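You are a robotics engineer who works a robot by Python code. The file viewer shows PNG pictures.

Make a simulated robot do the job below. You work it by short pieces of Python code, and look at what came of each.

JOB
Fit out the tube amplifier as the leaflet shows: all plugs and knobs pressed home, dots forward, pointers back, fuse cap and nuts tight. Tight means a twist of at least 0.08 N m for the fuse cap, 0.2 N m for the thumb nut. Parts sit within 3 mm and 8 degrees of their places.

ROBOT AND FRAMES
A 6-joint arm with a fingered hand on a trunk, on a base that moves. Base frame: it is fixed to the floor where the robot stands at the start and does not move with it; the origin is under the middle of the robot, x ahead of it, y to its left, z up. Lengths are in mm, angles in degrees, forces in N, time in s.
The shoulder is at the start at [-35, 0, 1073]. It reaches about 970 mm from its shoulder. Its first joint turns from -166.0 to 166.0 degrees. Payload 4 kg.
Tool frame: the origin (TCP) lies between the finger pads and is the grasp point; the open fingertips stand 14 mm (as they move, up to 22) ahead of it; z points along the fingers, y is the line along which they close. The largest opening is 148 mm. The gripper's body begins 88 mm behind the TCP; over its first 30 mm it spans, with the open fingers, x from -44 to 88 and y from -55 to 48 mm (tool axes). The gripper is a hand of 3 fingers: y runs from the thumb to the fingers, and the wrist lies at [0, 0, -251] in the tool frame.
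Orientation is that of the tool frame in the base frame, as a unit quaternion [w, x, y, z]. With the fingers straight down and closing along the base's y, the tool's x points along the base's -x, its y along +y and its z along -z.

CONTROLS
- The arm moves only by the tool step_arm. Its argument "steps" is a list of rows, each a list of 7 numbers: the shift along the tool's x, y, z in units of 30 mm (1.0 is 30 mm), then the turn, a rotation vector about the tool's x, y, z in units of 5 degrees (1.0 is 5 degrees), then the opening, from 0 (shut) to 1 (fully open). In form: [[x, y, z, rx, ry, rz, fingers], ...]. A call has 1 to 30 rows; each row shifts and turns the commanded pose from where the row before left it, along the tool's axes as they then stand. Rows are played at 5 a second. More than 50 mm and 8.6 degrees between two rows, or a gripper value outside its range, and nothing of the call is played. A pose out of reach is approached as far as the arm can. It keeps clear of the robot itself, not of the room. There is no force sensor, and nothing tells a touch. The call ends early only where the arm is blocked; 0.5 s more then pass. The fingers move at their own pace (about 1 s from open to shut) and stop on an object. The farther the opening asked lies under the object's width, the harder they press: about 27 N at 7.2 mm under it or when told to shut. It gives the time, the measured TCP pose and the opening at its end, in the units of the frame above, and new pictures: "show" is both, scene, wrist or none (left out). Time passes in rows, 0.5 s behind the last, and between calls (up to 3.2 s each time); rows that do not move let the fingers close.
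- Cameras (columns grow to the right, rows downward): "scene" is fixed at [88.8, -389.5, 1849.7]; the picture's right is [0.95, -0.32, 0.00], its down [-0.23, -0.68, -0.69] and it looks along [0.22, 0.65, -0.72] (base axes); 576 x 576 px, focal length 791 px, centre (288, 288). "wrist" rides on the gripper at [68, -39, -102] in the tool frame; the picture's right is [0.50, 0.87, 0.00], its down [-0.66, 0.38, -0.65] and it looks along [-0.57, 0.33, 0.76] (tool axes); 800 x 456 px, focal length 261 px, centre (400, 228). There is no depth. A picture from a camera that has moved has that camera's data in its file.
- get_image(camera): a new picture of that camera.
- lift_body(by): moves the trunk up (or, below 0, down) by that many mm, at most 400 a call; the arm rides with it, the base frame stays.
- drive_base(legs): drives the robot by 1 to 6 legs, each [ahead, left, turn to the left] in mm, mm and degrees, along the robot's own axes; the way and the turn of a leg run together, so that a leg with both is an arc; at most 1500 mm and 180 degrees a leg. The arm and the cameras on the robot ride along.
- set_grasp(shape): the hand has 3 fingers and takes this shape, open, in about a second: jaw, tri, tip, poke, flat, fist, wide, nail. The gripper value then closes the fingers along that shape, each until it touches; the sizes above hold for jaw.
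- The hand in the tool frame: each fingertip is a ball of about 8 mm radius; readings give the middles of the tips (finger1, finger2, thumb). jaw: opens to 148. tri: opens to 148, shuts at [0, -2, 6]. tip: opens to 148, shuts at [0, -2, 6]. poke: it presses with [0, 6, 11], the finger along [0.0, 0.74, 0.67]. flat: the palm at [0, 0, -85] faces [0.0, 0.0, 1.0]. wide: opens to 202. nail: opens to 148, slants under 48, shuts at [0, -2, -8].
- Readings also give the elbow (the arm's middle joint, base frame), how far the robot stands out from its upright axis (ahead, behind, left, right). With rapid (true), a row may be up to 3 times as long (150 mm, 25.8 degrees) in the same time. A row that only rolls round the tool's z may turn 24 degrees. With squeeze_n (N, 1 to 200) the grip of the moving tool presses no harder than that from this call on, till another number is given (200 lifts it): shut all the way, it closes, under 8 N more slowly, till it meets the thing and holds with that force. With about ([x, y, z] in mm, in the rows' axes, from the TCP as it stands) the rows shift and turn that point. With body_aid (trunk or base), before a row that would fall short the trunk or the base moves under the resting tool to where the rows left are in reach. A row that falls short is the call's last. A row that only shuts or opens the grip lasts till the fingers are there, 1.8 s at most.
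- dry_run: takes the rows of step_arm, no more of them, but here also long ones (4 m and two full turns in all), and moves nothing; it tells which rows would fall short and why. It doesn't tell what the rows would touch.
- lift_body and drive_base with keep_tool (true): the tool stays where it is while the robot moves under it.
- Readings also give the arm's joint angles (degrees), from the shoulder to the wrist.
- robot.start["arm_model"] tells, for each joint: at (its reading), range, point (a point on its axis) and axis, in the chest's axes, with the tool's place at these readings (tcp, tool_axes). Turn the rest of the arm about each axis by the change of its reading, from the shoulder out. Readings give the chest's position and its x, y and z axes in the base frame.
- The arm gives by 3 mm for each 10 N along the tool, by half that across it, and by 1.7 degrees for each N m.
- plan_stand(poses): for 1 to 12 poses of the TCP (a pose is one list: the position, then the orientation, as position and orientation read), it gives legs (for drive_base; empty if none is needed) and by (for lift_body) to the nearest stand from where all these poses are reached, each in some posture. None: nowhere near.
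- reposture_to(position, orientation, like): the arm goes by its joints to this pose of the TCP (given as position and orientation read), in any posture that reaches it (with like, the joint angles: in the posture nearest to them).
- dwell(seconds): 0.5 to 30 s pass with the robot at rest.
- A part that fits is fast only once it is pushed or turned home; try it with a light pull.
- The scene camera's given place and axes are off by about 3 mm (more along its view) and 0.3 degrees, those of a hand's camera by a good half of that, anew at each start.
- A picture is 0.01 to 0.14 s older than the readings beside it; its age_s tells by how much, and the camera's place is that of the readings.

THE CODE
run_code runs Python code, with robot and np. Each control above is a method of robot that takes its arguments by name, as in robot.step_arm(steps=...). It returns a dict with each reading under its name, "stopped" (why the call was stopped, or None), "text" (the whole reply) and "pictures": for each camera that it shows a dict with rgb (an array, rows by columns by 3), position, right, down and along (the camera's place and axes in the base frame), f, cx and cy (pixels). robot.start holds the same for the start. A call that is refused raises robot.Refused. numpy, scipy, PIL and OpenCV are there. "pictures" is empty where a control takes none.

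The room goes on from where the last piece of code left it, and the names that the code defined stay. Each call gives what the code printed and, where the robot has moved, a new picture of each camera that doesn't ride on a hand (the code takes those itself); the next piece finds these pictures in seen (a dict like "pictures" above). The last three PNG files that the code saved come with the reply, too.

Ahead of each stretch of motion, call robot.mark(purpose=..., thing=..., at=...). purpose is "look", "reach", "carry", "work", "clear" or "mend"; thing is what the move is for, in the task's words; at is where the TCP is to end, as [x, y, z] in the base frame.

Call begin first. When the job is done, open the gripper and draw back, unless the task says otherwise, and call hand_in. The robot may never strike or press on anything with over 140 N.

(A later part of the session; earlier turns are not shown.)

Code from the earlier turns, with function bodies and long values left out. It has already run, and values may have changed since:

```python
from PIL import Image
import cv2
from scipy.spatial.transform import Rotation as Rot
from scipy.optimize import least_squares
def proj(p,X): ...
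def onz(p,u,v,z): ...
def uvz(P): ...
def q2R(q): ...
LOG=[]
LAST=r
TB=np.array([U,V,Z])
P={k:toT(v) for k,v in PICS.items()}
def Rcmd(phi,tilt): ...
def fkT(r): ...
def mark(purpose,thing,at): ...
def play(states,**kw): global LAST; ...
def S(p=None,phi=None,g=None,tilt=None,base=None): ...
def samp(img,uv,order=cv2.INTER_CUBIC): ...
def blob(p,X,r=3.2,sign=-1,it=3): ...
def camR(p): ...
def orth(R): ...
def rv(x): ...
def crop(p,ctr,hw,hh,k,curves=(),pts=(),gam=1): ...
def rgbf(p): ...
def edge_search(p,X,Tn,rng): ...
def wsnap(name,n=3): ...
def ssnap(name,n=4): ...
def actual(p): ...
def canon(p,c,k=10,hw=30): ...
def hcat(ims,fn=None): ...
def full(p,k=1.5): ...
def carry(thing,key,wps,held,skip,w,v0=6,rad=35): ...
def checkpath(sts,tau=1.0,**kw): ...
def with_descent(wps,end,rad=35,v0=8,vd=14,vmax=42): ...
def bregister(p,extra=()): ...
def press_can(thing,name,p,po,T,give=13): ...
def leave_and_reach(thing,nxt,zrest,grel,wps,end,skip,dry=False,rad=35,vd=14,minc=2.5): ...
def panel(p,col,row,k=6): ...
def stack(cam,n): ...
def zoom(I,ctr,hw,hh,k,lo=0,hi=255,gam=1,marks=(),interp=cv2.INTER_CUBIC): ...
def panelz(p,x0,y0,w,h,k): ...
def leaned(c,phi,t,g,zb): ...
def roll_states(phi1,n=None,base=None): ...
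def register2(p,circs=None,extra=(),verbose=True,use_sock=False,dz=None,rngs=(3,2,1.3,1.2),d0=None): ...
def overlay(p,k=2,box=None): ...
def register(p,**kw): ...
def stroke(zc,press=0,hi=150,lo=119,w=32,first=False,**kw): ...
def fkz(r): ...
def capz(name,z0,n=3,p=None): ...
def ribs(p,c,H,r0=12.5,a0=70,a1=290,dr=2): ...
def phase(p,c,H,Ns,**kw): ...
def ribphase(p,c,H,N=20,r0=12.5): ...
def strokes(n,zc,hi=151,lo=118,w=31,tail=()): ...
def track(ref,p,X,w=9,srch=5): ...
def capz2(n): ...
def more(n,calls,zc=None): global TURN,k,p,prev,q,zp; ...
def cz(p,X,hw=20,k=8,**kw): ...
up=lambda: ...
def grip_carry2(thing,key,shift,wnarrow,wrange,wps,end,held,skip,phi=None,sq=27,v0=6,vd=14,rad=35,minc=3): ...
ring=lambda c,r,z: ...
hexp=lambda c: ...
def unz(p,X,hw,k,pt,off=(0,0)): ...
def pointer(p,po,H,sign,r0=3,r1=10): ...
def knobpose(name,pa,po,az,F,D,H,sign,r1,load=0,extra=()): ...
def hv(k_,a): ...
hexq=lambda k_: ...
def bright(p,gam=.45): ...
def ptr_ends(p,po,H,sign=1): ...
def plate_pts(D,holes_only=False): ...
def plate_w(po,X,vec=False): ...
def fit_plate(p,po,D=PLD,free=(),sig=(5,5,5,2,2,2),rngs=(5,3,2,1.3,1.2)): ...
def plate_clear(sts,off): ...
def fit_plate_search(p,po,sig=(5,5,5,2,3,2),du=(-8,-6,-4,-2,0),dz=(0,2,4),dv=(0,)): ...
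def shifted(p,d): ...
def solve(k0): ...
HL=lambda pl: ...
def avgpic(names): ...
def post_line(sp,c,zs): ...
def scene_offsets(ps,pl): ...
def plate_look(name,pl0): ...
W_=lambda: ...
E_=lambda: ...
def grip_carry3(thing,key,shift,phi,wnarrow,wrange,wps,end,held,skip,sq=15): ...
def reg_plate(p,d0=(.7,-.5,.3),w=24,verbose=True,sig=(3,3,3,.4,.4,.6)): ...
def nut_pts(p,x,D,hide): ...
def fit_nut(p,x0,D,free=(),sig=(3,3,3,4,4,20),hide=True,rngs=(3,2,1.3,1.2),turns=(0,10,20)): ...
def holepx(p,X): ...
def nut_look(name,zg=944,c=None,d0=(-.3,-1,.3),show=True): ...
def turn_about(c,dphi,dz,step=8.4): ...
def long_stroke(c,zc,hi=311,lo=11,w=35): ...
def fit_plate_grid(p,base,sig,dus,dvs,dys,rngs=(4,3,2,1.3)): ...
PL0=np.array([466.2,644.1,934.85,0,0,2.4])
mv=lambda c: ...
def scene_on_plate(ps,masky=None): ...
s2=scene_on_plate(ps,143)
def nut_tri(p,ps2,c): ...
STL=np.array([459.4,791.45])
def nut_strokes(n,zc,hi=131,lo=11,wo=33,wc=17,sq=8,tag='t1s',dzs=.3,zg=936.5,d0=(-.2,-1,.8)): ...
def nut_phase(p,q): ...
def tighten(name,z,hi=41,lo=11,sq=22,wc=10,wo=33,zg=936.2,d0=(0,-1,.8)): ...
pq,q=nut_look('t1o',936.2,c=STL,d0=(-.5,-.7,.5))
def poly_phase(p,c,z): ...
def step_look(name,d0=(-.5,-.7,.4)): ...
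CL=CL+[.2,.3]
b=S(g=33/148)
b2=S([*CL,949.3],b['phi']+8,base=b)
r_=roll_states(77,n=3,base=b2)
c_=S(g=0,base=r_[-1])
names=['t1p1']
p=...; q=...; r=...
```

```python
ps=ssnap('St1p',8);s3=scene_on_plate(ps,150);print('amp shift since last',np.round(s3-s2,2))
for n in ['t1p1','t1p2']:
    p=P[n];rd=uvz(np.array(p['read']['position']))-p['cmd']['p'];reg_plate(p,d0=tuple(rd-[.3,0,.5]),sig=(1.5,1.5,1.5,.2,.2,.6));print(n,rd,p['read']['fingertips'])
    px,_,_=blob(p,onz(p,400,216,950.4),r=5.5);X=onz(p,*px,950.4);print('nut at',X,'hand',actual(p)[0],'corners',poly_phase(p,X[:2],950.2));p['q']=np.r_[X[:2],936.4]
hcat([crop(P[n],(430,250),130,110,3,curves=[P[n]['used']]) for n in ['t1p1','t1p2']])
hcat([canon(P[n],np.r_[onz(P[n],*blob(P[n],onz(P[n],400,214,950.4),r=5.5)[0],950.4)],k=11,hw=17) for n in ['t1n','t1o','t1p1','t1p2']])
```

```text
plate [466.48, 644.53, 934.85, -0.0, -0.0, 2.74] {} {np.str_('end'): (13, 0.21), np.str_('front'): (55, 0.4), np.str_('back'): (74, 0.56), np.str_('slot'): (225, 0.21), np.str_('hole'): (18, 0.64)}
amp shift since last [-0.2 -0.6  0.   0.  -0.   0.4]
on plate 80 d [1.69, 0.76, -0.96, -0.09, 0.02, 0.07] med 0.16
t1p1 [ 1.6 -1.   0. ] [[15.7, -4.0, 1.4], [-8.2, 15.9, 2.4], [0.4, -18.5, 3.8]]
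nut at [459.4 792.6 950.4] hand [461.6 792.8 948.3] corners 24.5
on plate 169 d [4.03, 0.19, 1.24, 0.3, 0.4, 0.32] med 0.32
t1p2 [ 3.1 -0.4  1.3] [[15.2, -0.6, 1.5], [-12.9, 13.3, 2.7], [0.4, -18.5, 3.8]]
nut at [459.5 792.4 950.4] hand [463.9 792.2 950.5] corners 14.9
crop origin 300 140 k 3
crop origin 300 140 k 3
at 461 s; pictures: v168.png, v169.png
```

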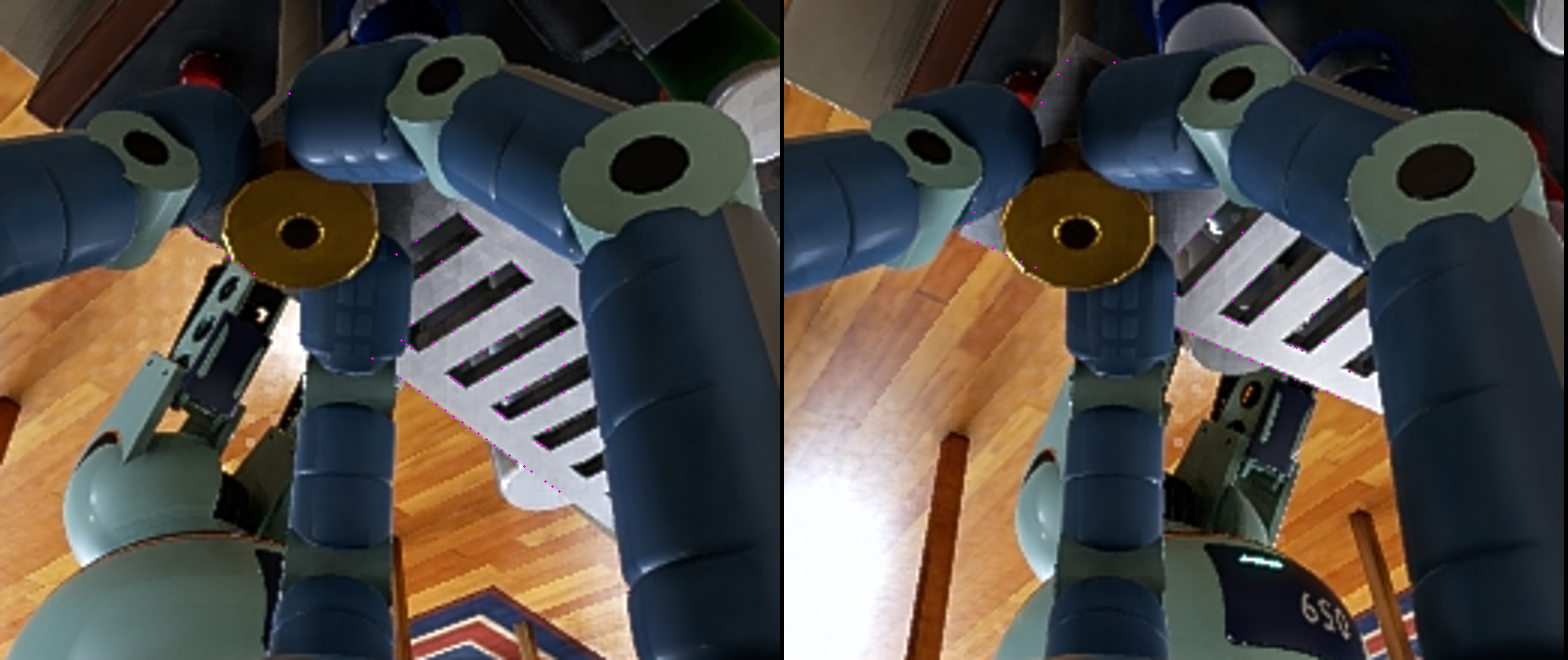

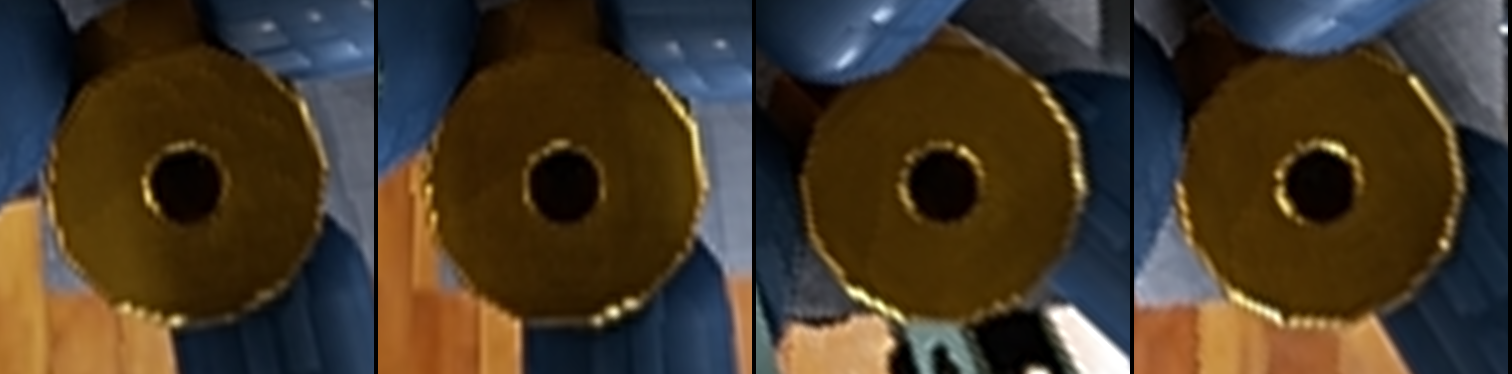

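```python
import inspect
p,q=nut_look('t1q',936.2,c=STL,d0=(2,-1,.8))
print(p['read']['fingertips'],p['read']['width'])
ps=ssnap('s_t1q')
```

```text
on plate 172 d [4.76, 0.57, 1.95, 0.43, 0.76, 0.16] med 0.29
t1q hand [464.7 792.6 951.2] nut foot z 935.36 beside the axis [-0.4  0.6] in hand -15.89 px [397.9 218.2] tip twist [-32.3 -15.9   1.2] tips z [1.5 2.7 3.8]
[[15.2, -0.6, 1.5], [-12.9, 13.3, 2.7], [0.4, -18.5, 3.8]] 29.1
at 461 s; pictures: v170.png
```

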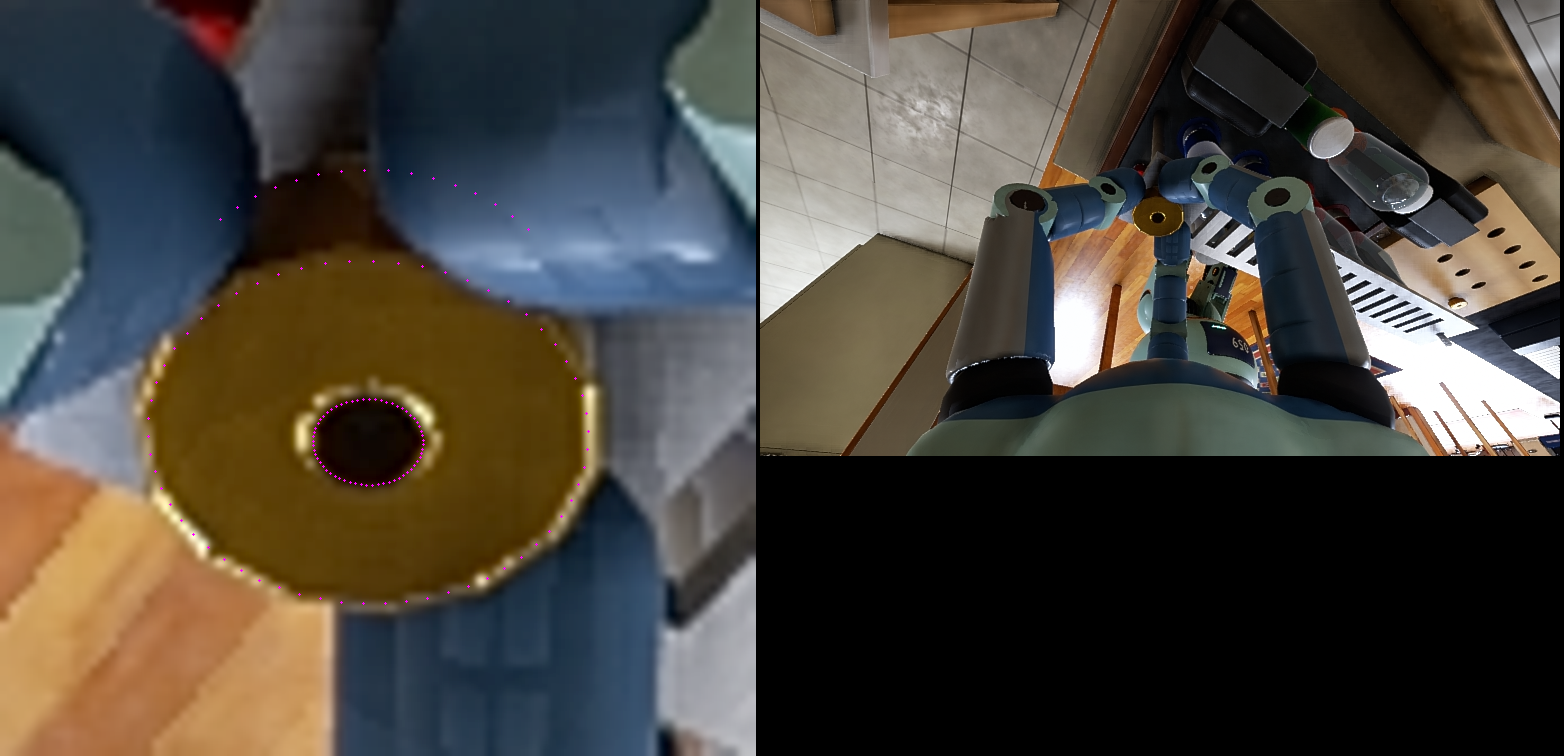

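```python
def logrow(i):
    c,r=LOG[i];pT,RT=fkT(r);e=np.degrees(Rot.from_matrix(RT@Rcmd(c['phi'],c['tilt']).T).as_rotvec())
    Rm=TB@q2R(r['orientation']);e2=np.degrees(Rot.from_matrix(Rm@Rcmd(c['phi'],c['tilt']).T).as_rotvec())
    tp=np.array(r['fingertips']);tw=(np.degrees(np.arctan2(tp[:,1],tp[:,0]))-[30,150,-90])
    print(i,r['time'],np.round(c['p'],1),'phi',round(c['phi']),'g',round(c['g']*148),'w',r['width'],'FKd',np.round(pT-c['p'],1),'FKrot',np.round(e,2),'rd',np.round(uvz(np.array(r['position']))-c['p'],1),np.round(e2[2],2),'tw',np.round(tw).astype(int))
for i,(c,r) in enumerate(LOG):
    tp=np.array(r['fingertips']);tw=(np.degrees(np.arctan2(tp[:,1],tp[:,0]))-[30,150,-90])
    if i>=138 or (r['width']<30 and tw[:2].mean()<-4): logrow(i)
```

```text
Traceback (most recent call last):
  File "code219", line 8, in <module>
    if i>=138 or (r['width']<30 and tw[:2].mean()<-4): logrow(i)
                                                       ~~~~~~^^^
  File "code219", line 5, in logrow
    print(i,r['time'],np.round(c['p'],1),'phi',round(c['phi']),'g',round(c['g']*148),'w',r['width'],'FKd',np.round(pT-c['p'],1),'FKrot',np.round(e,2),'rd',np.round(uvz(np.array(r['position']))-c['p'],1),np.round(e2[2],2),'tw',np.round(tw).astype(int))
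                                               ~~~~~^^^^^^^^^^
TypeError: type numpy.ndarray doesn't define __round__ method
at 461 s; pictures: none, as the robot has not moved
```

```python
def logrow(i):
    c,r=LOG[i];pT,RT=fkT(r);e=np.degrees(Rot.from_matrix(RT@Rcmd(float(c['phi']),c['tilt']).T).as_rotvec())
    Rm=TB@q2R(r['orientation']);e2=np.degrees(Rot.from_matrix(Rm@Rcmd(float(c['phi']),c['tilt']).T).as_rotvec())
    tp=np.array(r['fingertips']);tw=(np.degrees(np.arctan2(tp[:,1],tp[:,0]))-[30,150,-90])
    L=lambda a,n:np.round(a,n).tolist()
    print(i,r['time'],L(c['p'],1),'phi',round(float(c['phi'])),'g',round(float(c['g'])*148),'w',r['width'],'FKd',L(pT-c['p'],1),'FKrot',L(e,2),'rd',L(uvz(np.array(r['position']))-c['p'],1),L(e2[2],2),'tw',np.round(tw).astype(int).tolist())
for i,(c,r) in enumerate(LOG):
    tp=np.array(r['fingertips']);tw=(np.degrees(np.arctan2(tp[:,1],tp[:,0]))-[30,150,-90])
    if i>=138 or (r['width']<30 and tw[:2].mean()<-4): logrow(i)
```

```text
104 313.5 [412.2, 503.1, 830.8] phi 118 g 0 w 23.7 FKd [1.1, -1.0, 1.4] FKrot [-0.04, 0.01, 0.1] rd [1.4, -1.2, 1.3] -0.01 tw [-3, -6, 0]
105 321.3 [412.2, 503.1, 830.8] phi 118 g 0 w 21.0 FKd [-0.0, -0.7, 0.7] FKrot [-0.05, 0.22, 0.63] rd [0.1, -1.0, 0.0] 0.63 tw [-21, -18, 1]
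138 395.2 [480.3, 638.6, 944.5] phi 119 g 49 w 49.4 FKd [2.1, -1.6, 0.1] FKrot [-0.05, 0.09, 0.18] rd [2.1, -0.7, -0.1] 0.23 tw [1, -1, -1]
139 396.6 [480.1, 638.4, 933.5] phi 119 g 49 w 48.9 FKd [1.9, -1.7, -0.1] FKrot [-0.05, 0.08, 0.25] rd [0.7, -1.6, -0.6] 0.23 tw [1, 2, 0]
140 397.7 [480.4, 638.5, 923.7] phi 119 g 49 w 49.9 FKd [2.1, -1.6, 0.2] FKrot [-0.02, -0.02, 0.11] rd [-0.1, -0.5, 0.7] 0.15 tw [-2, 1, -1]
141 398.4 [480.4, 638.5, 923.7] phi 119 g 96 w 95.5 FKd [2.0, -1.3, 0.2] FKrot [0.04, 0.03, 0.05] rd [0.0, -0.5, 0.8] 0.15 tw [0, -2, 0]
142 402.0 [389.3, 326.3, 770.8] phi 180 g 38 w 39.1 FKd [3.5, -1.6, 4.2] FKrot [-0.19, -0.17, 0.23] rd [1.5, -0.5, 3.4] 0.3 tw [-2, 2, 0]
143 403.0 [388.4, 325.6, 768.7] phi 195 g 0 w 33.6 FKd [1.8, -1.8, 3.3] FKrot [-0.38, 0.05, 0.1] rd [1.0, -2.1, 2.9] 0.03 tw [1, 2, 0]
144 407.4 [473.0, 788.4, 971.0] phi 195 g 0 w 32.1 FKd [0.9, -1.5, 0.6] FKrot [-0.16, -0.04, 0.22] rd [0.9, -2.6, 0.1] 0.14 tw [1, 2, 0]
145 408.8 [474.6, 789.8, 956.5] phi 195 g 0 w 32.8 FKd [1.0, -1.3, 4.6] FKrot [0.12, -0.31, 0.18] rd [-0.4, -1.3, 4.4] 0.15 tw [-3, 2, 1]
146 410.0 [473.1, 789.4, 957.0] phi 195 g 0 w 31.9 FKd [1.3, -1.5, 0.7] FKrot [0.05, -0.2, 0.07] rd [0.3, -1.1, 1.1] 0.15 tw [3, 4, 0]
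147 410.7 [473.1, 789.3, 952.4] phi 195 g 0 w 31.8 FKd [0.9, -2.2, 1.9] FKrot [0.07, -0.2, 0.05] rd [0.3, -0.9, 1.3] 0.03 tw [3, 3, 1]
148 415.5 [475.5, 785.8, 951.8] phi 11 g 0 w 31.4 FKd [0.9, -1.7, 1.7] FKrot [-0.17, 0.18, 0.1] rd [-1.0, 0.2, 1.8] 0.13 tw [3, 5, -1]
149 422.2 [474.2, 787.8, 952.0] phi 11 g 0 w 29.4 FKd [-0.7, -2.3, -0.1] FKrot [-0.04, 0.11, 0.11] rd [-1.8, -2.0, -0.9] 0.01 tw [5, -2, -1]
150 429.4 [474.2, 787.8, 951.6] phi 11 g 0 w 24.4 FKd [-0.6, -0.5, -0.3] FKrot [0.02, 0.05, 0.1] rd [-1.5, 0.0, -0.2] 0.13 tw [-2, 2, 0]
151 441.6 [474.4, 787.6, 951.0] phi 11 g 0 w 21.9 FKd [0.8, -4.8, 2.0] FKrot [0.05, 0.11, -0.18] rd [1.8, -4.1, 1.9] -0.1 tw [-26, -98, 1]
152 443.2 [460.5, 792.8, 971.0] phi 11 g 38 w 39.3 FKd [0.6, 1.3, 1.4] FKrot [0.19, -0.01, 0.08] rd [-0.9, -1.1, 1.6] 0.13 tw [1, 0, 0]
153 445.3 [459.6, 792.2, 950.6] phi 131 g 38 w 39.6 FKd [0.8, 0.0, 1.9] FKrot [-0.03, -0.12, 0.18] rd [0.5, -1.1, 2.4] 0.26 tw [1, 0, 0]
154 447.6 [459.7, 791.7, 949.6] phi 11 g 17 w 30.2 FKd [0.4, 0.9, 1.1] FKrot [0.14, 0.09, -0.03] rd [0.1, -0.8, 1.3] 0.01 tw [-1, 1, -1]
155 451.6 [459.7, 791.7, 949.4] phi 11 g 17 w 28.3 FKd [1.3, -0.2, 1.7] FKrot [0.21, 0.03, 0.07] rd [0.8, -1.3, 1.7] 0.13 tw [-24, -12, 0]
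156 454.9 [459.7, 791.7, 949.4] phi 11 g 10 w 29.1 FKd [-0.4, 0.3, 0.9] FKrot [0.07, 0.14, 0.39] rd [-1.1, -0.9, 1.0] 0.36 tw [-20, -15, 0]
157 456.5 [459.7, 791.7, 949.4] phi 2 g 0 w 29.1 FKd [-0.1, 0.1, 0.5] FKrot [-0.06, 0.14, 0.23] rd [-1.1, -0.9, 0.8] 0.26 tw [-22, -15, 0]
158 460.0 [459.9, 792.0, 949.3] phi 47 g 0 w 29.1 FKd [1.7, 1.2, -0.4] FKrot [0.0, 0.31, 0.41] rd [1.6, -1.0, 0.0] 0.45 tw [-44, -33, 1]
159 461.0 [459.9, 792.0, 949.3] phi 32 g 0 w 29.1 FKd [3.7, -1.7, 0.8] FKrot [0.0, 0.2, 0.43] rd [3.1, -0.4, 1.3] 0.37 tw [-32, -16, 1]
at 461 s; pictures: none, as the robot has not moved
```

```python
pA=wsnap('t1qa',8)
mark('work','left thumb nut',[459.9,792,949.3])
r=play([S(g=35/148)])
pB=wsnap('t1qb',8)
logrow(len(LOG)-1)
reg_plate(pB,d0=(.3,0,1),w=35,sig=(3,3,3,.3,.3,1.))
hcat([full(pA,1),full(pB,1)])
hcat([cz(pA,[*STL,944],42,9,gam=.8),cz(pB,[*STL,944],42,9,gam=.8)])
```

```text
t 462.1 cmd [459.9 792.  949.3] 32.0 read-cmd [-0.6 -0.4  1. ] rot [0.12, 0.1, 0.25] w 32.2 q [-46.7, 36.0, 0.0, 73.6, -7.6, 63.9, 136.7] chestz 1078.0
160 462.1 [459.9, 792.0, 949.3] phi 32 g 35 w 32.2 FKd [1.0, -1.0, 2.3] FKrot [0.16, 0.17, 0.31] rd [-0.6, -0.4, 1.0] 0.25 tw [-32, -14, -1]
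on plate 211 d [1.83, 0.4, 1.07, 0.09, 0.17, -0.07] med 0.17
at 462 s; pictures: scene, v171.png, v172.png
```

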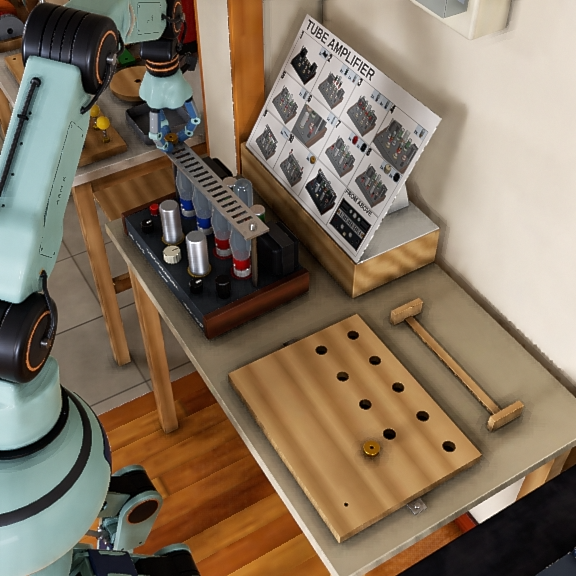

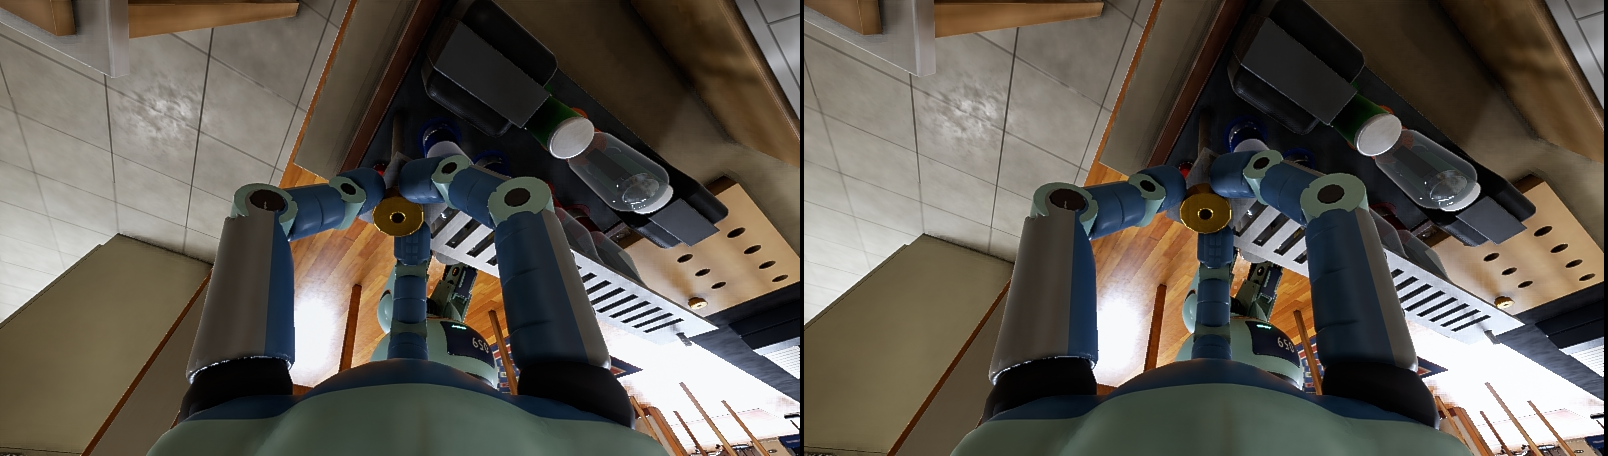

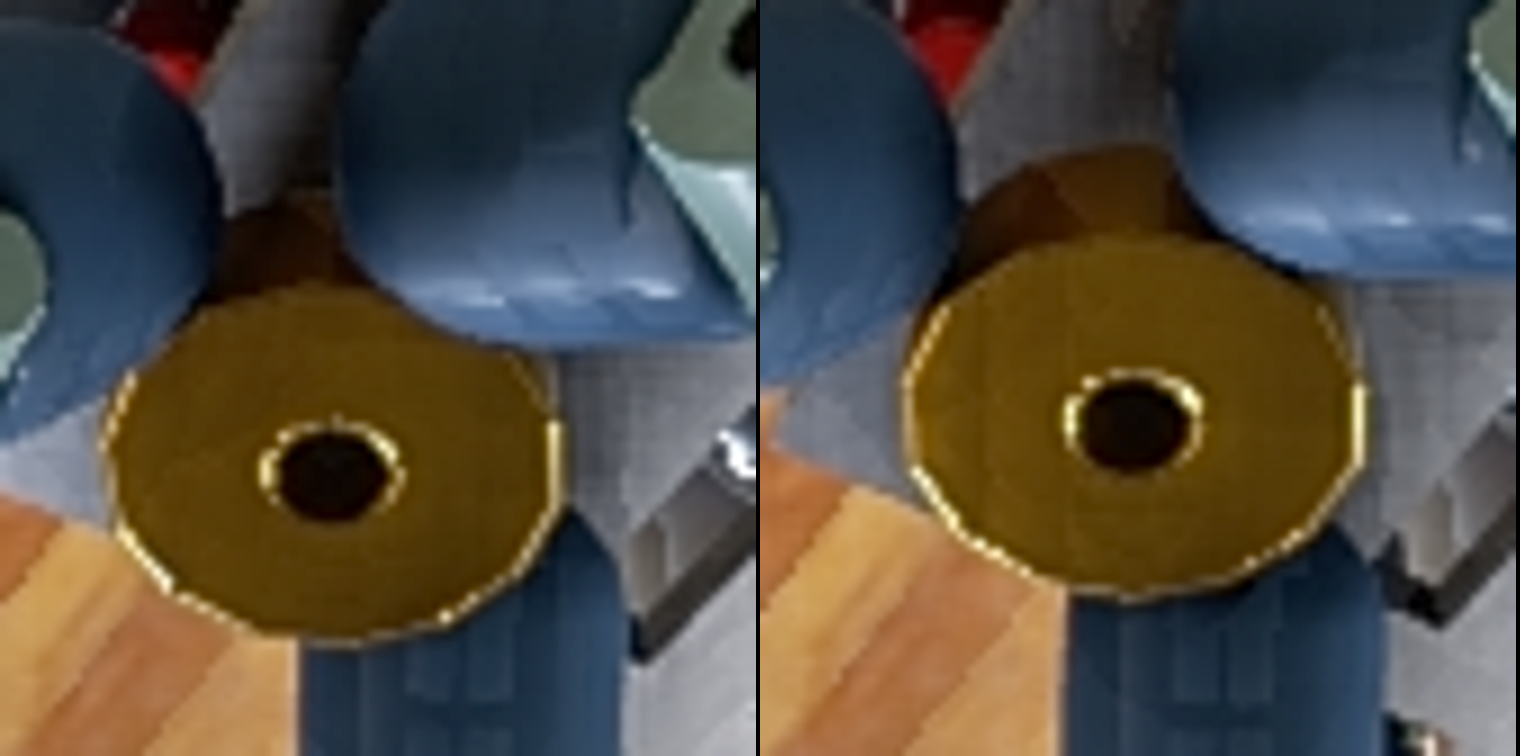

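```python
print(LAST['fingertips'],pB['read']['fingertips'],pB['read']['time'],pB['read']['width'])
def reldiff(pA,pB,show=False):
    """pose of the hand in A relative to B (table frame), from the background; B must be registered"""
    gA=cv2.cvtColor(pA['rgb'],cv2.COLOR_RGB2GRAY);gB=cv2.cvtColor(pB['rgb'],cv2.COLOR_RGB2GRAY)
    m=np.ones(gB.shape,np.uint8);cv2.fillPoly(m,[np.array([[130,456],[175,380],[215,170],[420,135],[545,160],[650,400],[680,456]])],0)
    x=cv2.goodFeaturesToTrack(gB,600,.004,6,mask=m,blockSize=5);y,st,_=cv2.calcOpticalFlowPyrLK(gB,gA,x,None,winSize=(15,15),maxLevel=2,criteria=(3,50,.001));x2,st2,_=cv2.calcOpticalFlowPyrLK(gA,gB,y,None,winSize=(15,15),maxLevel=2,criteria=(3,50,.001))
    ok=(st[:,0]>0)&(st2[:,0]>0)&(np.linalg.norm(x2-x,axis=-1)[:,0]<.1);x=x[ok,0]+.5;y=y[ok,0]+.5
    RB=camR(pB);o=pB['position'];D=np.c_[(x-[pB['cx'],pB['cy']])/pB['f'],np.ones(len(x))]@RB.T;D/=np.linalg.norm(D,axis=1)[:,None]
    def hit(z): return np.where(D[:,2]<-.02,(z-o[2])/np.minimum(D[:,2],-.02),3000)
    dep=np.minimum(hit(0),2500);sg=np.full(len(x),.3)
    X=o+D*hit(750)[:,None];on=(X[:,0]>315)&(X[:,0]<900)&(X[:,1]<900)&(X[:,1]>0);dep[on]=hit(775)[on];sg[on]=.2
    X=o+D*hit(PL0[2])[:,None];L=(X[:,:2]-PL0[:2])@rv([0,0,PL0[5]])[:2,:2];on=(np.abs(L[:,0])<26)&(np.abs(L[:,1])<165);dep[on]=hit(PL0[2])[on];sg[on]=.02
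    h=actual(pB)[0]
    def pr(d,dep):
        Q=rv(d[3:]);pos=h+d[:3]+Q@(o-h);Y=(o+D*dep[:,None]-pos)@(Q@RB);return Y[:,:2]/Y[:,2:]*pB['f']+[pB['cx'],pB['cy']]
    d=np.zeros(6)
    for it in range(3):
        e=(pr(d,dep/(1+sg))-pr(d,dep));n=np.linalg.norm(e,axis=1)+1e-9;e1=e/n[:,None];e2=e1@[[0,1],[-1,0]]
        def f(d): r=pr(d,dep)-y;return np.r_[(r*e1).sum(1)/np.hypot(n,.08),(r*e2).sum(1)/.08]
        s=least_squares(f,d+1e-3,loss='cauchy');d=s.x
    C=np.linalg.inv(s.jac.T@s.jac)
    print('points',len(x),'on plate',int(on.sum()),'shift',np.round(d[:3],2),'turn',np.round(d[3:],3),'+-',np.round(np.sqrt(np.diag(C))[3:],3),'med',round(float(np.median(np.abs(s.fun))),2))
    F=d[:3]/[.15,.15,.3];print('force',np.round(F,1),'twist about TCP',round(d[5]/1.7,3))
    return d
d=reldiff(pA,pB)
```

```text
[[18.9, -0.6, 2.9], [-15.1, 14.7, 2.8], [-0.5, -20.0, 3.9]] [[18.9, -0.6, 2.9], [-15.1, 14.7, 2.8], [-0.5, -20.0, 3.9]] 462.1 32.2
points 307 on plate 27 shift [ 2.8 -0.7 -1. ] turn [-0.1  0.   0.1] +- [0. 0. 0.] med 1.19
force [18.6 -4.4 -3.5] twist about TCP 0.067
at 462 s; pictures: none, as the robot has not moved
```

```python
print(np.round(d,3).tolist())
print([k for k in P if k.startswith('t1')])
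a=P['t1s1'];print(a['read']['fingertips'],a['read']['width'])
def cc(p): return np.array(Image.fromarray((255*(p['rgb']/255.)**.75).astype(np.uint8)).crop((170,130,640,420)).resize((470*3,290*3),Image.LANCZOS))
Image.fromarray(np.vstack([cc(a),cc(pA)])).save('cmp1.png')
for i in range(143,161): print(i,LOG[i][1]['width'],LOG[i][1]['fingertips'])
```

```text
[2.796, -0.661, -1.045, -0.069, 0.029, 0.115]
['t1a', 't1c', 't1d', 't1e', 't1f', 't1g', 't1h', 't1i', 't1j', 't1k', 't1l', 't1m', 't1s1', 't1n', 't1o', 't1p1', 't1p2', 't1q', 't1qa', 't1qb']
[[17.7, 1.8, 2.5], [-14.3, 12.9, 3.9], [0.1, -20.1, 5.3]] 28.3
143 33.6 [[15.3, 9.1, 2.6], [-15.4, 8.1, 2.9], [0.1, -18.8, 3.6]]
144 32.1 [[15.3, 9.1, 2.6], [-15.4, 8.1, 2.9], [0.1, -20.6, 4.5]]
145 32.8 [[14.3, 7.4, 3.0], [-15.4, 8.1, 2.9], [0.4, -20.5, 3.1]]
146 31.9 [[14.4, 9.2, 3.2], [-16.2, 7.9, 4.3], [-0.1, -18.9, 3.3]]
147 31.8 [[14.4, 9.2, 3.2], [-15.8, 8.2, 3.3], [0.3, -19.2, 3.9]]
148 31.4 [[14.4, 9.2, 3.2], [-16.8, 7.9, 3.8], [-0.2, -19.9, 4.6]]
149 29.4 [[14.8, 10.2, 3.5], [-13.7, 8.7, 4.6], [-0.2, -19.9, 4.6]]
150 24.4 [[17.0, 9.1, 4.4], [-14.7, 7.7, 4.7], [0.1, -17.2, 4.4]]
151 21.9 [[12.0, 0.8, 1.0], [2.5, 3.2, -0.1], [0.2, -11.0, -0.2]]
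152 39.3 [[22.5, 13.6, 5.7], [-24.3, 13.8, 5.5], [0.1, -28.1, 6.6]]
153 39.6 [[22.5, 13.6, 5.7], [-24.3, 13.8, 5.5], [0.1, -28.1, 6.6]]
154 30.2 [[16.1, 9.1, 4.1], [-15.9, 8.9, 4.3], [-0.2, -19.0, 4.1]]
155 28.3 [[17.7, 1.8, 2.5], [-14.3, 12.9, 3.9], [0.1, -20.1, 5.3]]
156 29.1 [[18.7, 3.4, 3.6], [-11.8, 11.8, 2.2], [-0.1, -19.6, 4.3]]
157 29.1 [[18.8, 2.8, 3.5], [-11.8, 11.8, 2.2], [-0.1, -19.6, 4.3]]
158 29.1 [[15.7, -4.0, 1.4], [-8.2, 15.9, 2.4], [0.4, -18.5, 3.8]]
159 29.1 [[15.2, -0.6, 1.5], [-12.9, 13.3, 2.7], [0.4, -18.5, 3.8]]
160 32.2 [[18.9, -0.6, 2.9], [-15.1, 14.7, 2.8], [-0.5, -20.0, 3.9]]
at 462 s; pictures: cmp1.png
```

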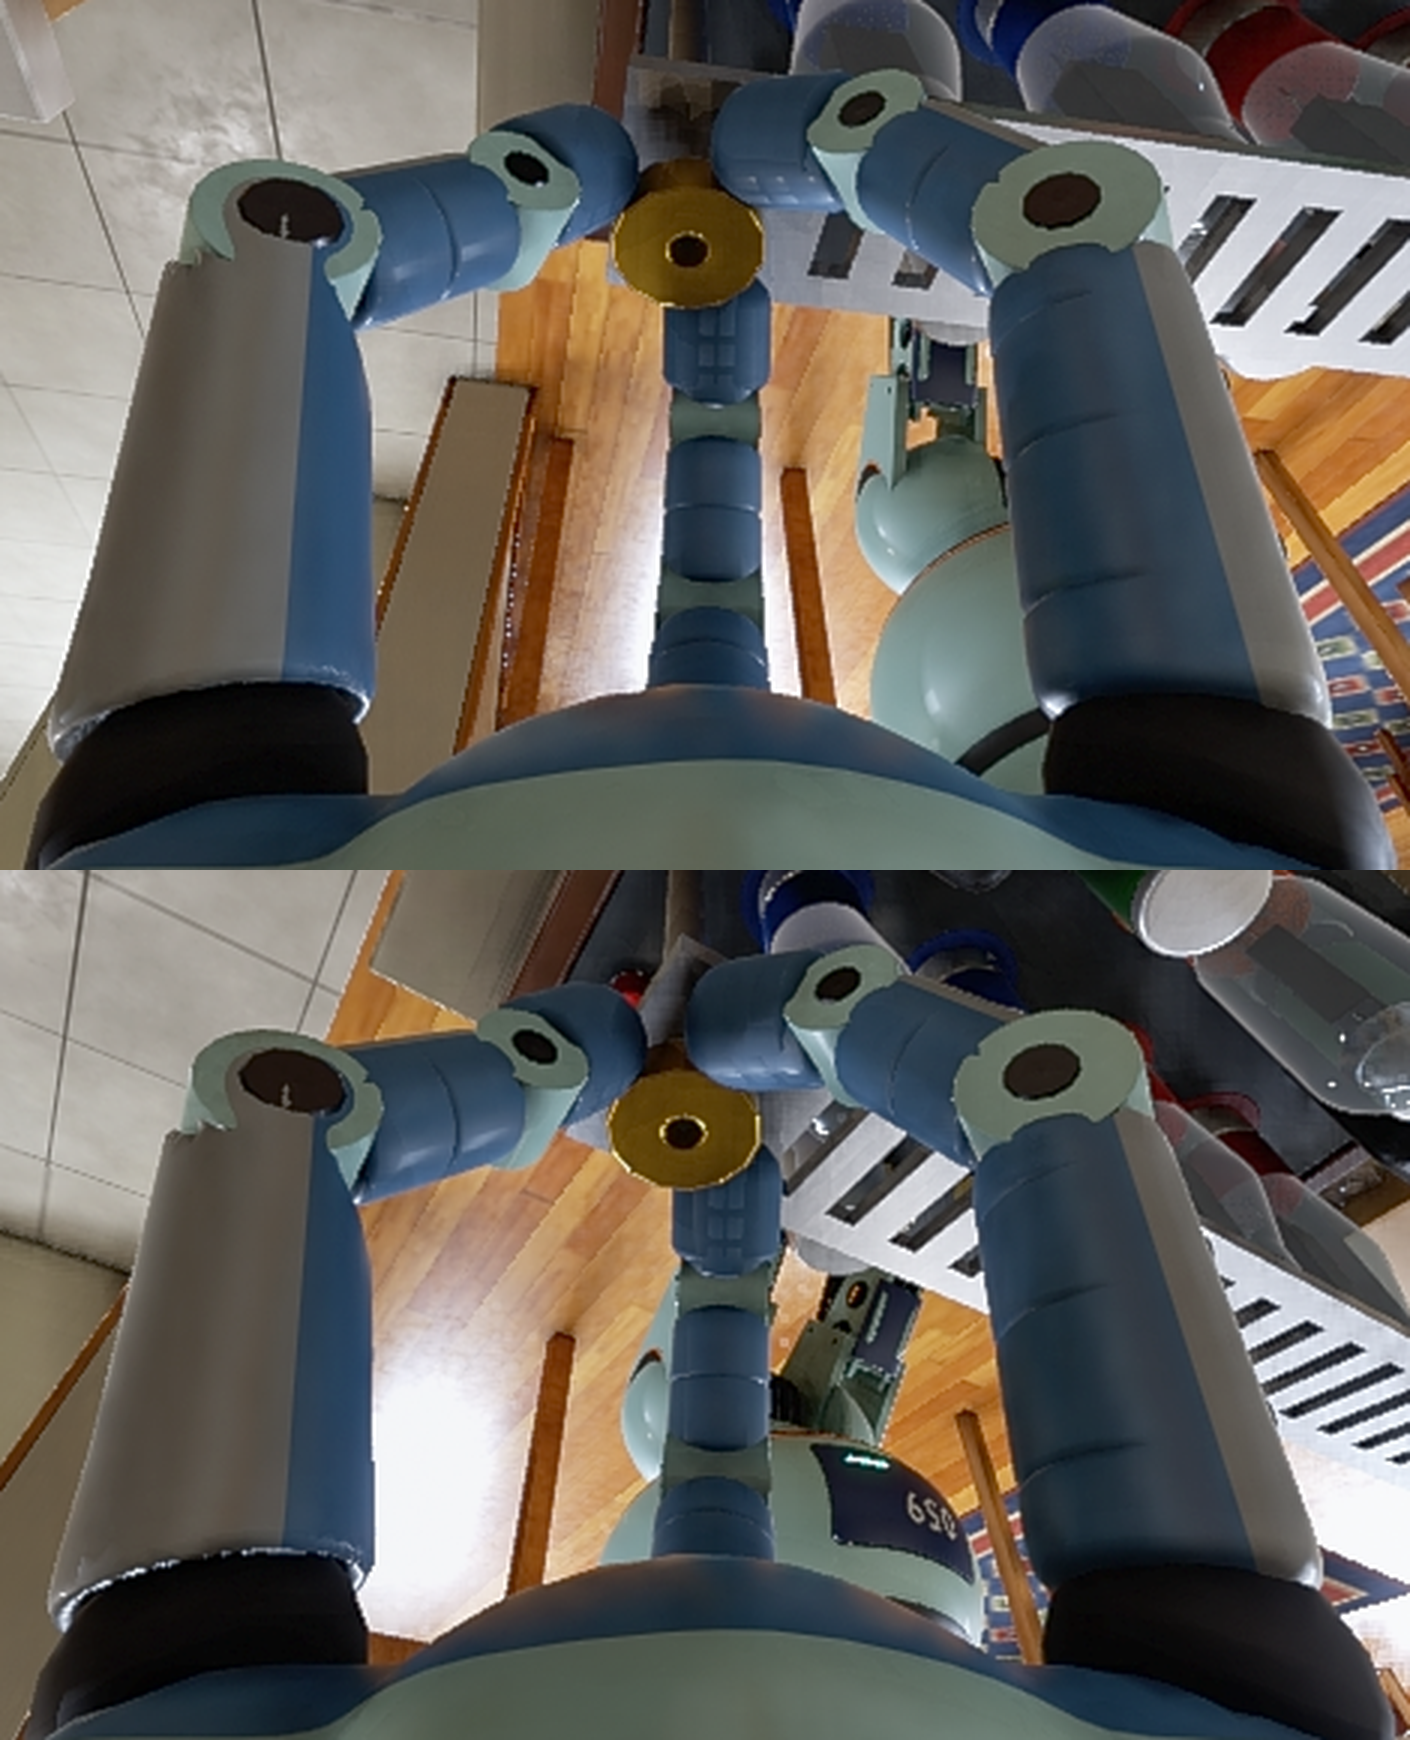

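```python
for i,(c,r) in enumerate(LOG):
    if r['shape']!='jaw': continue
    tp=np.array(r['fingertips']);dirs=np.array([[np.cos(a),np.sin(a)] for a in np.radians([30,150,-90])]);rr=(tp[:,:2]*dirs).sum(1);lat=tp[:,1]*dirs[:,0]-tp[:,0]*dirs[:,1]
    if r['width']<45 and (i>88): print(i,'g',round(float(c['g'])*148),'w',r['width'],'2(r-8)',round(2*(rr.mean()-8),1),'r',np.round(rr,1).tolist(),'lat',np.round(lat,1).tolist(),'z',tp[:,2].tolist())
print(robot.start['text'][:3000])
```

```text
89 g 0 w 23.5 2(r-8) 19.7 r [18.0, 17.4, 18.3] lat [-0.9, -0.5, -0.5] z [5.4, 4.7, 5.3]
90 g 0 w 23.3 2(r-8) 19.8 r [18.0, 17.4, 18.3] lat [-0.1, -0.5, -0.5] z [5.3, 4.7, 5.3]
91 g 0 w 23.0 2(r-8) 19.6 r [18.0, 17.2, 18.3] lat [-0.1, 0.0, -0.5] z [5.3, 5.4, 5.3]
92 g 0 w 23.2 2(r-8) 21.2 r [19.5, 17.8, 18.5] lat [0.3, 0.4, -0.3] z [4.8, 5.0, 6.2]
93 g 0 w 22.5 2(r-8) 18.9 r [16.4, 17.8, 18.1] lat [0.7, 0.4, -0.5] z [5.5, 5.0, 5.5]
94 g 0 w 22.5 2(r-8) 19.9 r [18.5, 17.2, 18.1] lat [-0.9, 0.4, -0.5] z [5.1, 4.9, 5.5]
95 g 0 w 21.2 2(r-8) 19.9 r [18.5, 17.6, 17.7] lat [-0.9, -0.6, 0.2] z [5.1, 6.4, 6.9]
96 g 0 w 24.3 2(r-8) 19.7 r [18.5, 17.1, 17.8] lat [-0.9, -0.5, -0.4] z [5.1, 5.3, 5.7]
97 g 0 w 22.1 2(r-8) 19.6 r [18.5, 17.1, 17.8] lat [-0.0, 0.2, -0.4] z [6.7, 5.8, 5.7]
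98 g 0 w 21.9 2(r-8) 18.6 r [18.5, 15.7, 17.8] lat [-0.0, 1.2, -0.4] z [6.7, 4.7, 5.7]
99 g 0 w 22.3 2(r-8) 18.6 r [18.4, 15.7, 17.8] lat [-0.3, 1.2, -0.4] z [5.6, 4.7, 5.7]
100 g 0 w 22.7 2(r-8) 19.6 r [18.4, 15.7, 19.3] lat [-0.3, 1.2, 0.4] z [5.6, 4.7, 4.4]
101 g 0 w 23.2 2(r-8) 20.6 r [18.9, 16.7, 19.3] lat [1.8, -1.3, 0.4] z [5.0, 5.1, 4.4]
102 g 0 w 19.6 2(r-8) 19.6 r [18.1, 17.5, 17.7] lat [0.0, -0.2, -0.1] z [5.8, 5.8, 6.4]
103 g 0 w 25.0 2(r-8) 19.8 r [17.9, 17.7, 18.2] lat [1.1, -1.9, -0.1] z [5.6, 5.5, 5.2]
104 g 0 w 23.7 2(r-8) 19.8 r [18.4, 17.2, 18.2] lat [-1.0, -1.7, -0.1] z [4.6, 4.7, 5.2]
105 g 0 w 21.0 2(r-8) 18.2 r [17.4, 16.4, 17.4] lat [-6.7, -5.3, 0.3] z [5.4, 5.2, 4.9]
106 g 31 w 32.1 2(r-8) 30.2 r [24.2, 22.4, 22.6] lat [-0.7, -0.7, -0.0] z [6.5, 4.9, 6.7]
108 g 0 w 37.9 2(r-8) 24.7 r [19.9, 19.1, 22.0] lat [0.7, -0.2, -0.4] z [2.5, 3.3, 3.2]
109 g 0 w 37.8 2(r-8) 24.9 r [19.0, 20.3, 22.0] lat [0.8, 0.6, -0.4] z [3.2, 3.0, 3.2]
110 g 0 w 37.8 2(r-8) 25.8 r [20.5, 20.3, 22.0] lat [-0.2, 0.6, -0.4] z [3.0, 3.0, 3.2]
111 g 0 w 37.8 2(r-8) 23.2 r [19.2, 18.6, 20.9] lat [0.3, -0.5, -0.0] z [2.1, 2.6, 3.2]
112 g 42 w 41.7 2(r-8) 29.1 r [22.0, 21.7, 23.9] lat [-0.5, 0.4, -0.3] z [3.4, 2.5, 3.2]
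113 g 37 w 39.0 2(r-8) 37.1 r [26.4, 26.8, 26.5] lat [0.6, 0.6, 0.1] z [6.2, 6.1, 6.1]
114 g 0 w 30.3 2(r-8) 16.5 r [15.5, 15.3, 17.9] lat [0.5, -0.3, -0.1] z [2.4, 2.2, 3.1]
115 g 0 w 30.3 2(r-8) 16.7 r [15.5, 15.6, 17.9] lat [0.5, -0.9, -0.1] z [2.4, 3.4, 3.1]
116 g 0 w 30.3 2(r-8) 16.7 r [15.5, 15.6, 17.9] lat [-0.8, -0.9, -0.1] z [2.1, 3.4, 3.1]
117 g 0 w 30.4 2(r-8) 16.3 r [15.9, 15.5, 17.0] lat [-0.1, -0.5, -0.1] z [1.2, 2.0, 2.4]
118 g 34 w 33.1 2(r-8) 20.9 r [18.4, 16.8, 20.1] lat [0.3, -0.6, -0.3] z [3.1, 3.4, 3.3]
119 g 37 w 38.0 2(r-8) 36.4 r [25.8, 25.7, 27.1] lat [0.1, 0.1, 0.4] z [7.0, 5.4, 6.2]
120 g 0 w 31.7 2(r-8) 16.9 r [14.2, 16.0, 19.1] lat [-0.9, -0.5, 0.2] z [2.3, 2.3, 2.3]
121 g 0 w 30.4 2(r-8) 17.4 r [14.9, 16.0, 19.1] lat [0.5, -0.5, 0.2] z [2.0, 2.3, 2.3]
122 g 0 w 30.4 2(r-8) 16.7 r [13.9, 16.0, 19.1] lat [0.3, -0.5, 0.2] z [1.8, 2.3, 2.3]
123 g 0 w 31.5 2(r-8) 16.2 r [14.1, 16.0, 18.2] lat [0.5, -0.5, 0.2] z [1.8, 2.3, 2.9]
124 g 0 w 32.1 2(r-8) 15.6 r [14.1, 16.0, 17.3] lat [0.5, -0.5, -0.0] z [1.8, 2.3, 2.0]
125 g 35 w 34.3 2(r-8) 20.8 r [17.1, 18.3, 19.8] lat [1.4, 0.1, -0.4] z [2.3, 3.4, 3.2]
128 g 0 w 22.9 2(r-8) 21.7 r [19.1, 22.2, 15.2] lat [1.0, 0.3, 0.2] z [4.6, 4.9, 5.0]
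131 g 0 w 39.3 2(r-8) 28.6 r [10.5, 6.6, 49.8] lat [-0.0, -0.8, 0.1] z [6.7, 7.2, 5.9]
134 g 45 w 24.6 2(r-8) 18.5 r [14.4, 16.3, 21.1] lat [-0.0, -0.5, -0.0] z [2.1, 2.3, 4.0]
142 g 38 w 39.1 2(r-8) 37.1 r [26.4, 26.6, 26.7] lat [-0.9, 1.1, 0.1] z [4.7, 6.2, 6.0]
143 g 0 w 33.6 2(r-8) 20.0 r [17.8, 17.4, 18.8] lat [0.2, 0.7, 0.1] z [2.6, 2.9, 3.6]
144 g 0 w 32.1 2(r-8) 21.2 r [17.8, 17.4, 20.6] lat [0.2, 0.7, 0.1] z [2.6, 2.9, 4.5]
145 g 0 w 32.8 2(r-8) 20.0 r [16.1, 17.4, 20.5] lat [-0.7, 0.7, 0.4] z [3.0, 2.9, 3.1]
146 g 0 w 31.9 2(r-8) 20.0 r [17.1, 18.0, 18.9] lat [0.8, 1.3, -0.1] z [3.2, 4.3, 3.3]
147 g 0 w 31.8 2(r-8) 20.0 r [17.1, 17.8, 19.2] lat [0.8, 0.8, 0.3] z [3.2, 3.3, 3.9]
148 g 0 w 31.4 2(r-8) 21.0 r [17.1, 18.5, 19.9] lat [0.8, 1.6, -0.2] z [3.2, 3.8, 4.6]
149 g 0 w 29.4 2(r-8) 20.0 r [17.9, 16.2, 19.9] lat [1.4, -0.7, -0.2] z [3.5, 4.6, 4.6]
150 g 0 w 24.4 2(r-8) 19.4 r [19.3, 16.6, 17.2] lat [-0.6, 0.7, 0.1] z [4.4, 4.7, 4.4]
151 g 0 w 21.9 2(r-8) -1.8 r [10.8, -0.6, 11.0] lat [-5.3, -4.0, 0.2] z [1.0, -0.1, -0.2]
152 g 38 w 39.3 2(r-8) 38.9 r [26.3, 27.9, 28.1] lat [0.5, 0.2, 0.1] z [5.7, 5.5, 6.6]
153 g 38 w 39.6 2(r-8) 38.9 r [26.3, 27.9, 28.1] lat [0.5, 0.2, 0.1] z [5.7, 5.5, 6.6]
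154 g 17 w 30.2 2(r-8) 21.1 r [18.5, 18.2, 19.0] lat [-0.2, 0.2, -0.2] z [4.1, 4.3, 4.1]
155 g 17 w 28.3 2(r-8) 20.8 r [16.2, 18.8, 20.1] lat [-7.3, -4.0, 0.1] z [2.5, 3.9, 5.3]
156 g 10 w 29.1 2(r-8) 19.7 r [17.9, 16.1, 19.6] lat [-6.4, -4.3, -0.1] z [3.6, 2.2, 4.3]
157 g 0 w 29.1 2(r-8) 19.6 r [17.7, 16.1, 19.6] lat [-7.0, -4.3, -0.1] z [3.5, 2.2, 4.3]
158 g 0 w 29.1 2(r-8) 14.1 r [11.6, 15.1, 18.5] lat [-11.3, -9.7, 0.4] z [1.4, 2.4, 3.8]
159 g 0 w 29.1 2(r-8) 16.8 r [12.9, 17.8, 18.5] lat [-8.1, -5.1, 0.4] z [1.5, 2.7, 3.8]
160 g 35 w 32.2 2(r-8) 21.7 r [16.1, 20.4, 20.0] lat [-10.0, -5.2, -0.5] z [2.9, 2.8, 3.9]
time: 0.0
position: [285.0, 388.4, 1028.7]
orientation: [0.0, -0.001, 1.0, 0.0]
width: 147.8
shape: jaw
fingertips: [[72.0, 40.8, 5.7], [-71.0, 41.4, 7.0], [0.0, -82.5, 5.6]]
joint angles: [-54.1, 16.6, 0.0, 94.9, -8.8, 63.0, -32.3]
elbow: [107.5, 117.9, 1401.8]
trunk travel left (down, up): [-225.0, 92.0]
robot x, y, heading: [-0.8, 2.0, -0.0]
stands out: [368.0, 302.0, 444.0, 260.0]
chest position: [-64.0, 0.6, 1077.4]
chest axes: [[0.9857, 0.0, -0.1686], [0.0, 1.0, 0.0], [0.1686, 0.0, 0.9857]]
at 462 s; pictures: none, as the robot has not moved
```

```python
for k,p in P.items():
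    if 'read' in p and p['rgb'].shape[1]==800 and 296<p['read']['time']<324: print(k,p['read']['time'],p['read']['width'],np.round(p.get('d',np.zeros(6)),2).tolist())
for i,(c,r) in enumerate(LOG[:89]):
    tp=np.array(r['fingertips']);dirs=np.array([[np.cos(a),np.sin(a)] for a in np.radians([30,150,-90])]);rr=(tp[:,:2]*dirs).sum(1)
    if r['shape']=='jaw' and float(c['g'])==0: print(i,'w',r['width'],round(2*(rr.mean()-8),1),round(tp[:,2].mean(),1),end=' | ')
```

```text
ks17 298.5 19.6 [0.26, 0.27, 1.39, 0.0, 0.07, 0.04]
ks18 305.8 25.0 [1.2, -0.29, 0.8, 0.02, -0.13, -0.11]
ks19 313.5 23.7 [0.97, -0.79, 1.31, 0.02, 0.04, 0.03]
ks20 321.3 21.0 [0.51, -0.35, 0.71, 0.05, 0.16, 0.56]
2 w 26.0 21.1 4.5 | 3 w 26.3 22.3 4.9 | 4 w 26.3 22.1 4.6 | 5 w 27.1 22.1 4.7 | 6 w 27.8 21.9 3.7 | 7 w 28.3 21.4 3.5 | 11 w 25.4 22.3 5.3 | 12 w 25.2 22.4 4.9 | 13 w 26.8 20.6 4.6 | 16 w 32.6 29.2 4.8 | 17 w 32.6 27.3 5.1 | 18 w 33.3 28.2 4.9 | 19 w 34.0 28.6 4.2 | 22 w 28.9 25.5 5.0 | 23 w 28.6 24.4 4.9 | 24 w 30.6 24.5 3.9 | 27 w 29.5 29.8 5.5 | 28 w 28.6 24.2 4.6 | 29 w 28.6 24.2 4.6 | 30 w 30.0 24.2 3.7 | 33 w 32.5 25.1 4.4 | 34 w 32.7 24.7 4.4 | 35 w 34.1 24.3 3.3 | 38 w 34.3 25.4 4.3 | 39 w 33.7 24.9 4.3 | 40 w 34.9 24.9 3.8 | 43 w 22.4 20.1 4.9 | 44 w 22.8 18.7 4.7 | 45 w 24.8 19.3 4.3 | 48 w 31.9 18.8 2.7 | 49 w 31.9 19.3 3.3 | 50 w 34.7 19.4 1.9 | 54 w 38.0 29.6 4.2 | 55 w 37.9 29.3 3.8 | 56 w 37.9 28.7 3.9 | 57 w 39.1 28.2 3.5 | 60 w 38.5 28.0 3.6 | 61 w 38.5 28.3 3.3 | 62 w 38.7 29.5 3.4 | 63 w 40.2 29.6 3.5 | 66 w 6.1 2.0 5.1 | 67 w 5.1 1.2 4.1 | 68 w 5.1 1.2 4.1 | 69 w 5.4 1.5 4.0 | 70 w 5.4 1.5 3.8 | 72 w 0.1 -2.4 5.6 | 73 w 0.1 -5.1 5.8 | 75 w 24.1 8.6 2.3 | 76 w 23.9 8.9 2.2 | 77 w 24.4 10.0 2.1 | 80 w 28.8 19.7 3.7 | 81 w 28.5 19.3 4.0 | 82 w 28.9 18.7 3.5 | 83 w 28.5 20.3 4.6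 | 84 w 28.7 19.6 4.4 | 85 w 23.6 19.9 5.1 | 86 w 22.6 20.3 5.6 | 87 w 23.7 19.9 5.2 | 88 w 22.8 19.8 4.7 |
at 462 s; pictures: none, as the robot has not moved
```

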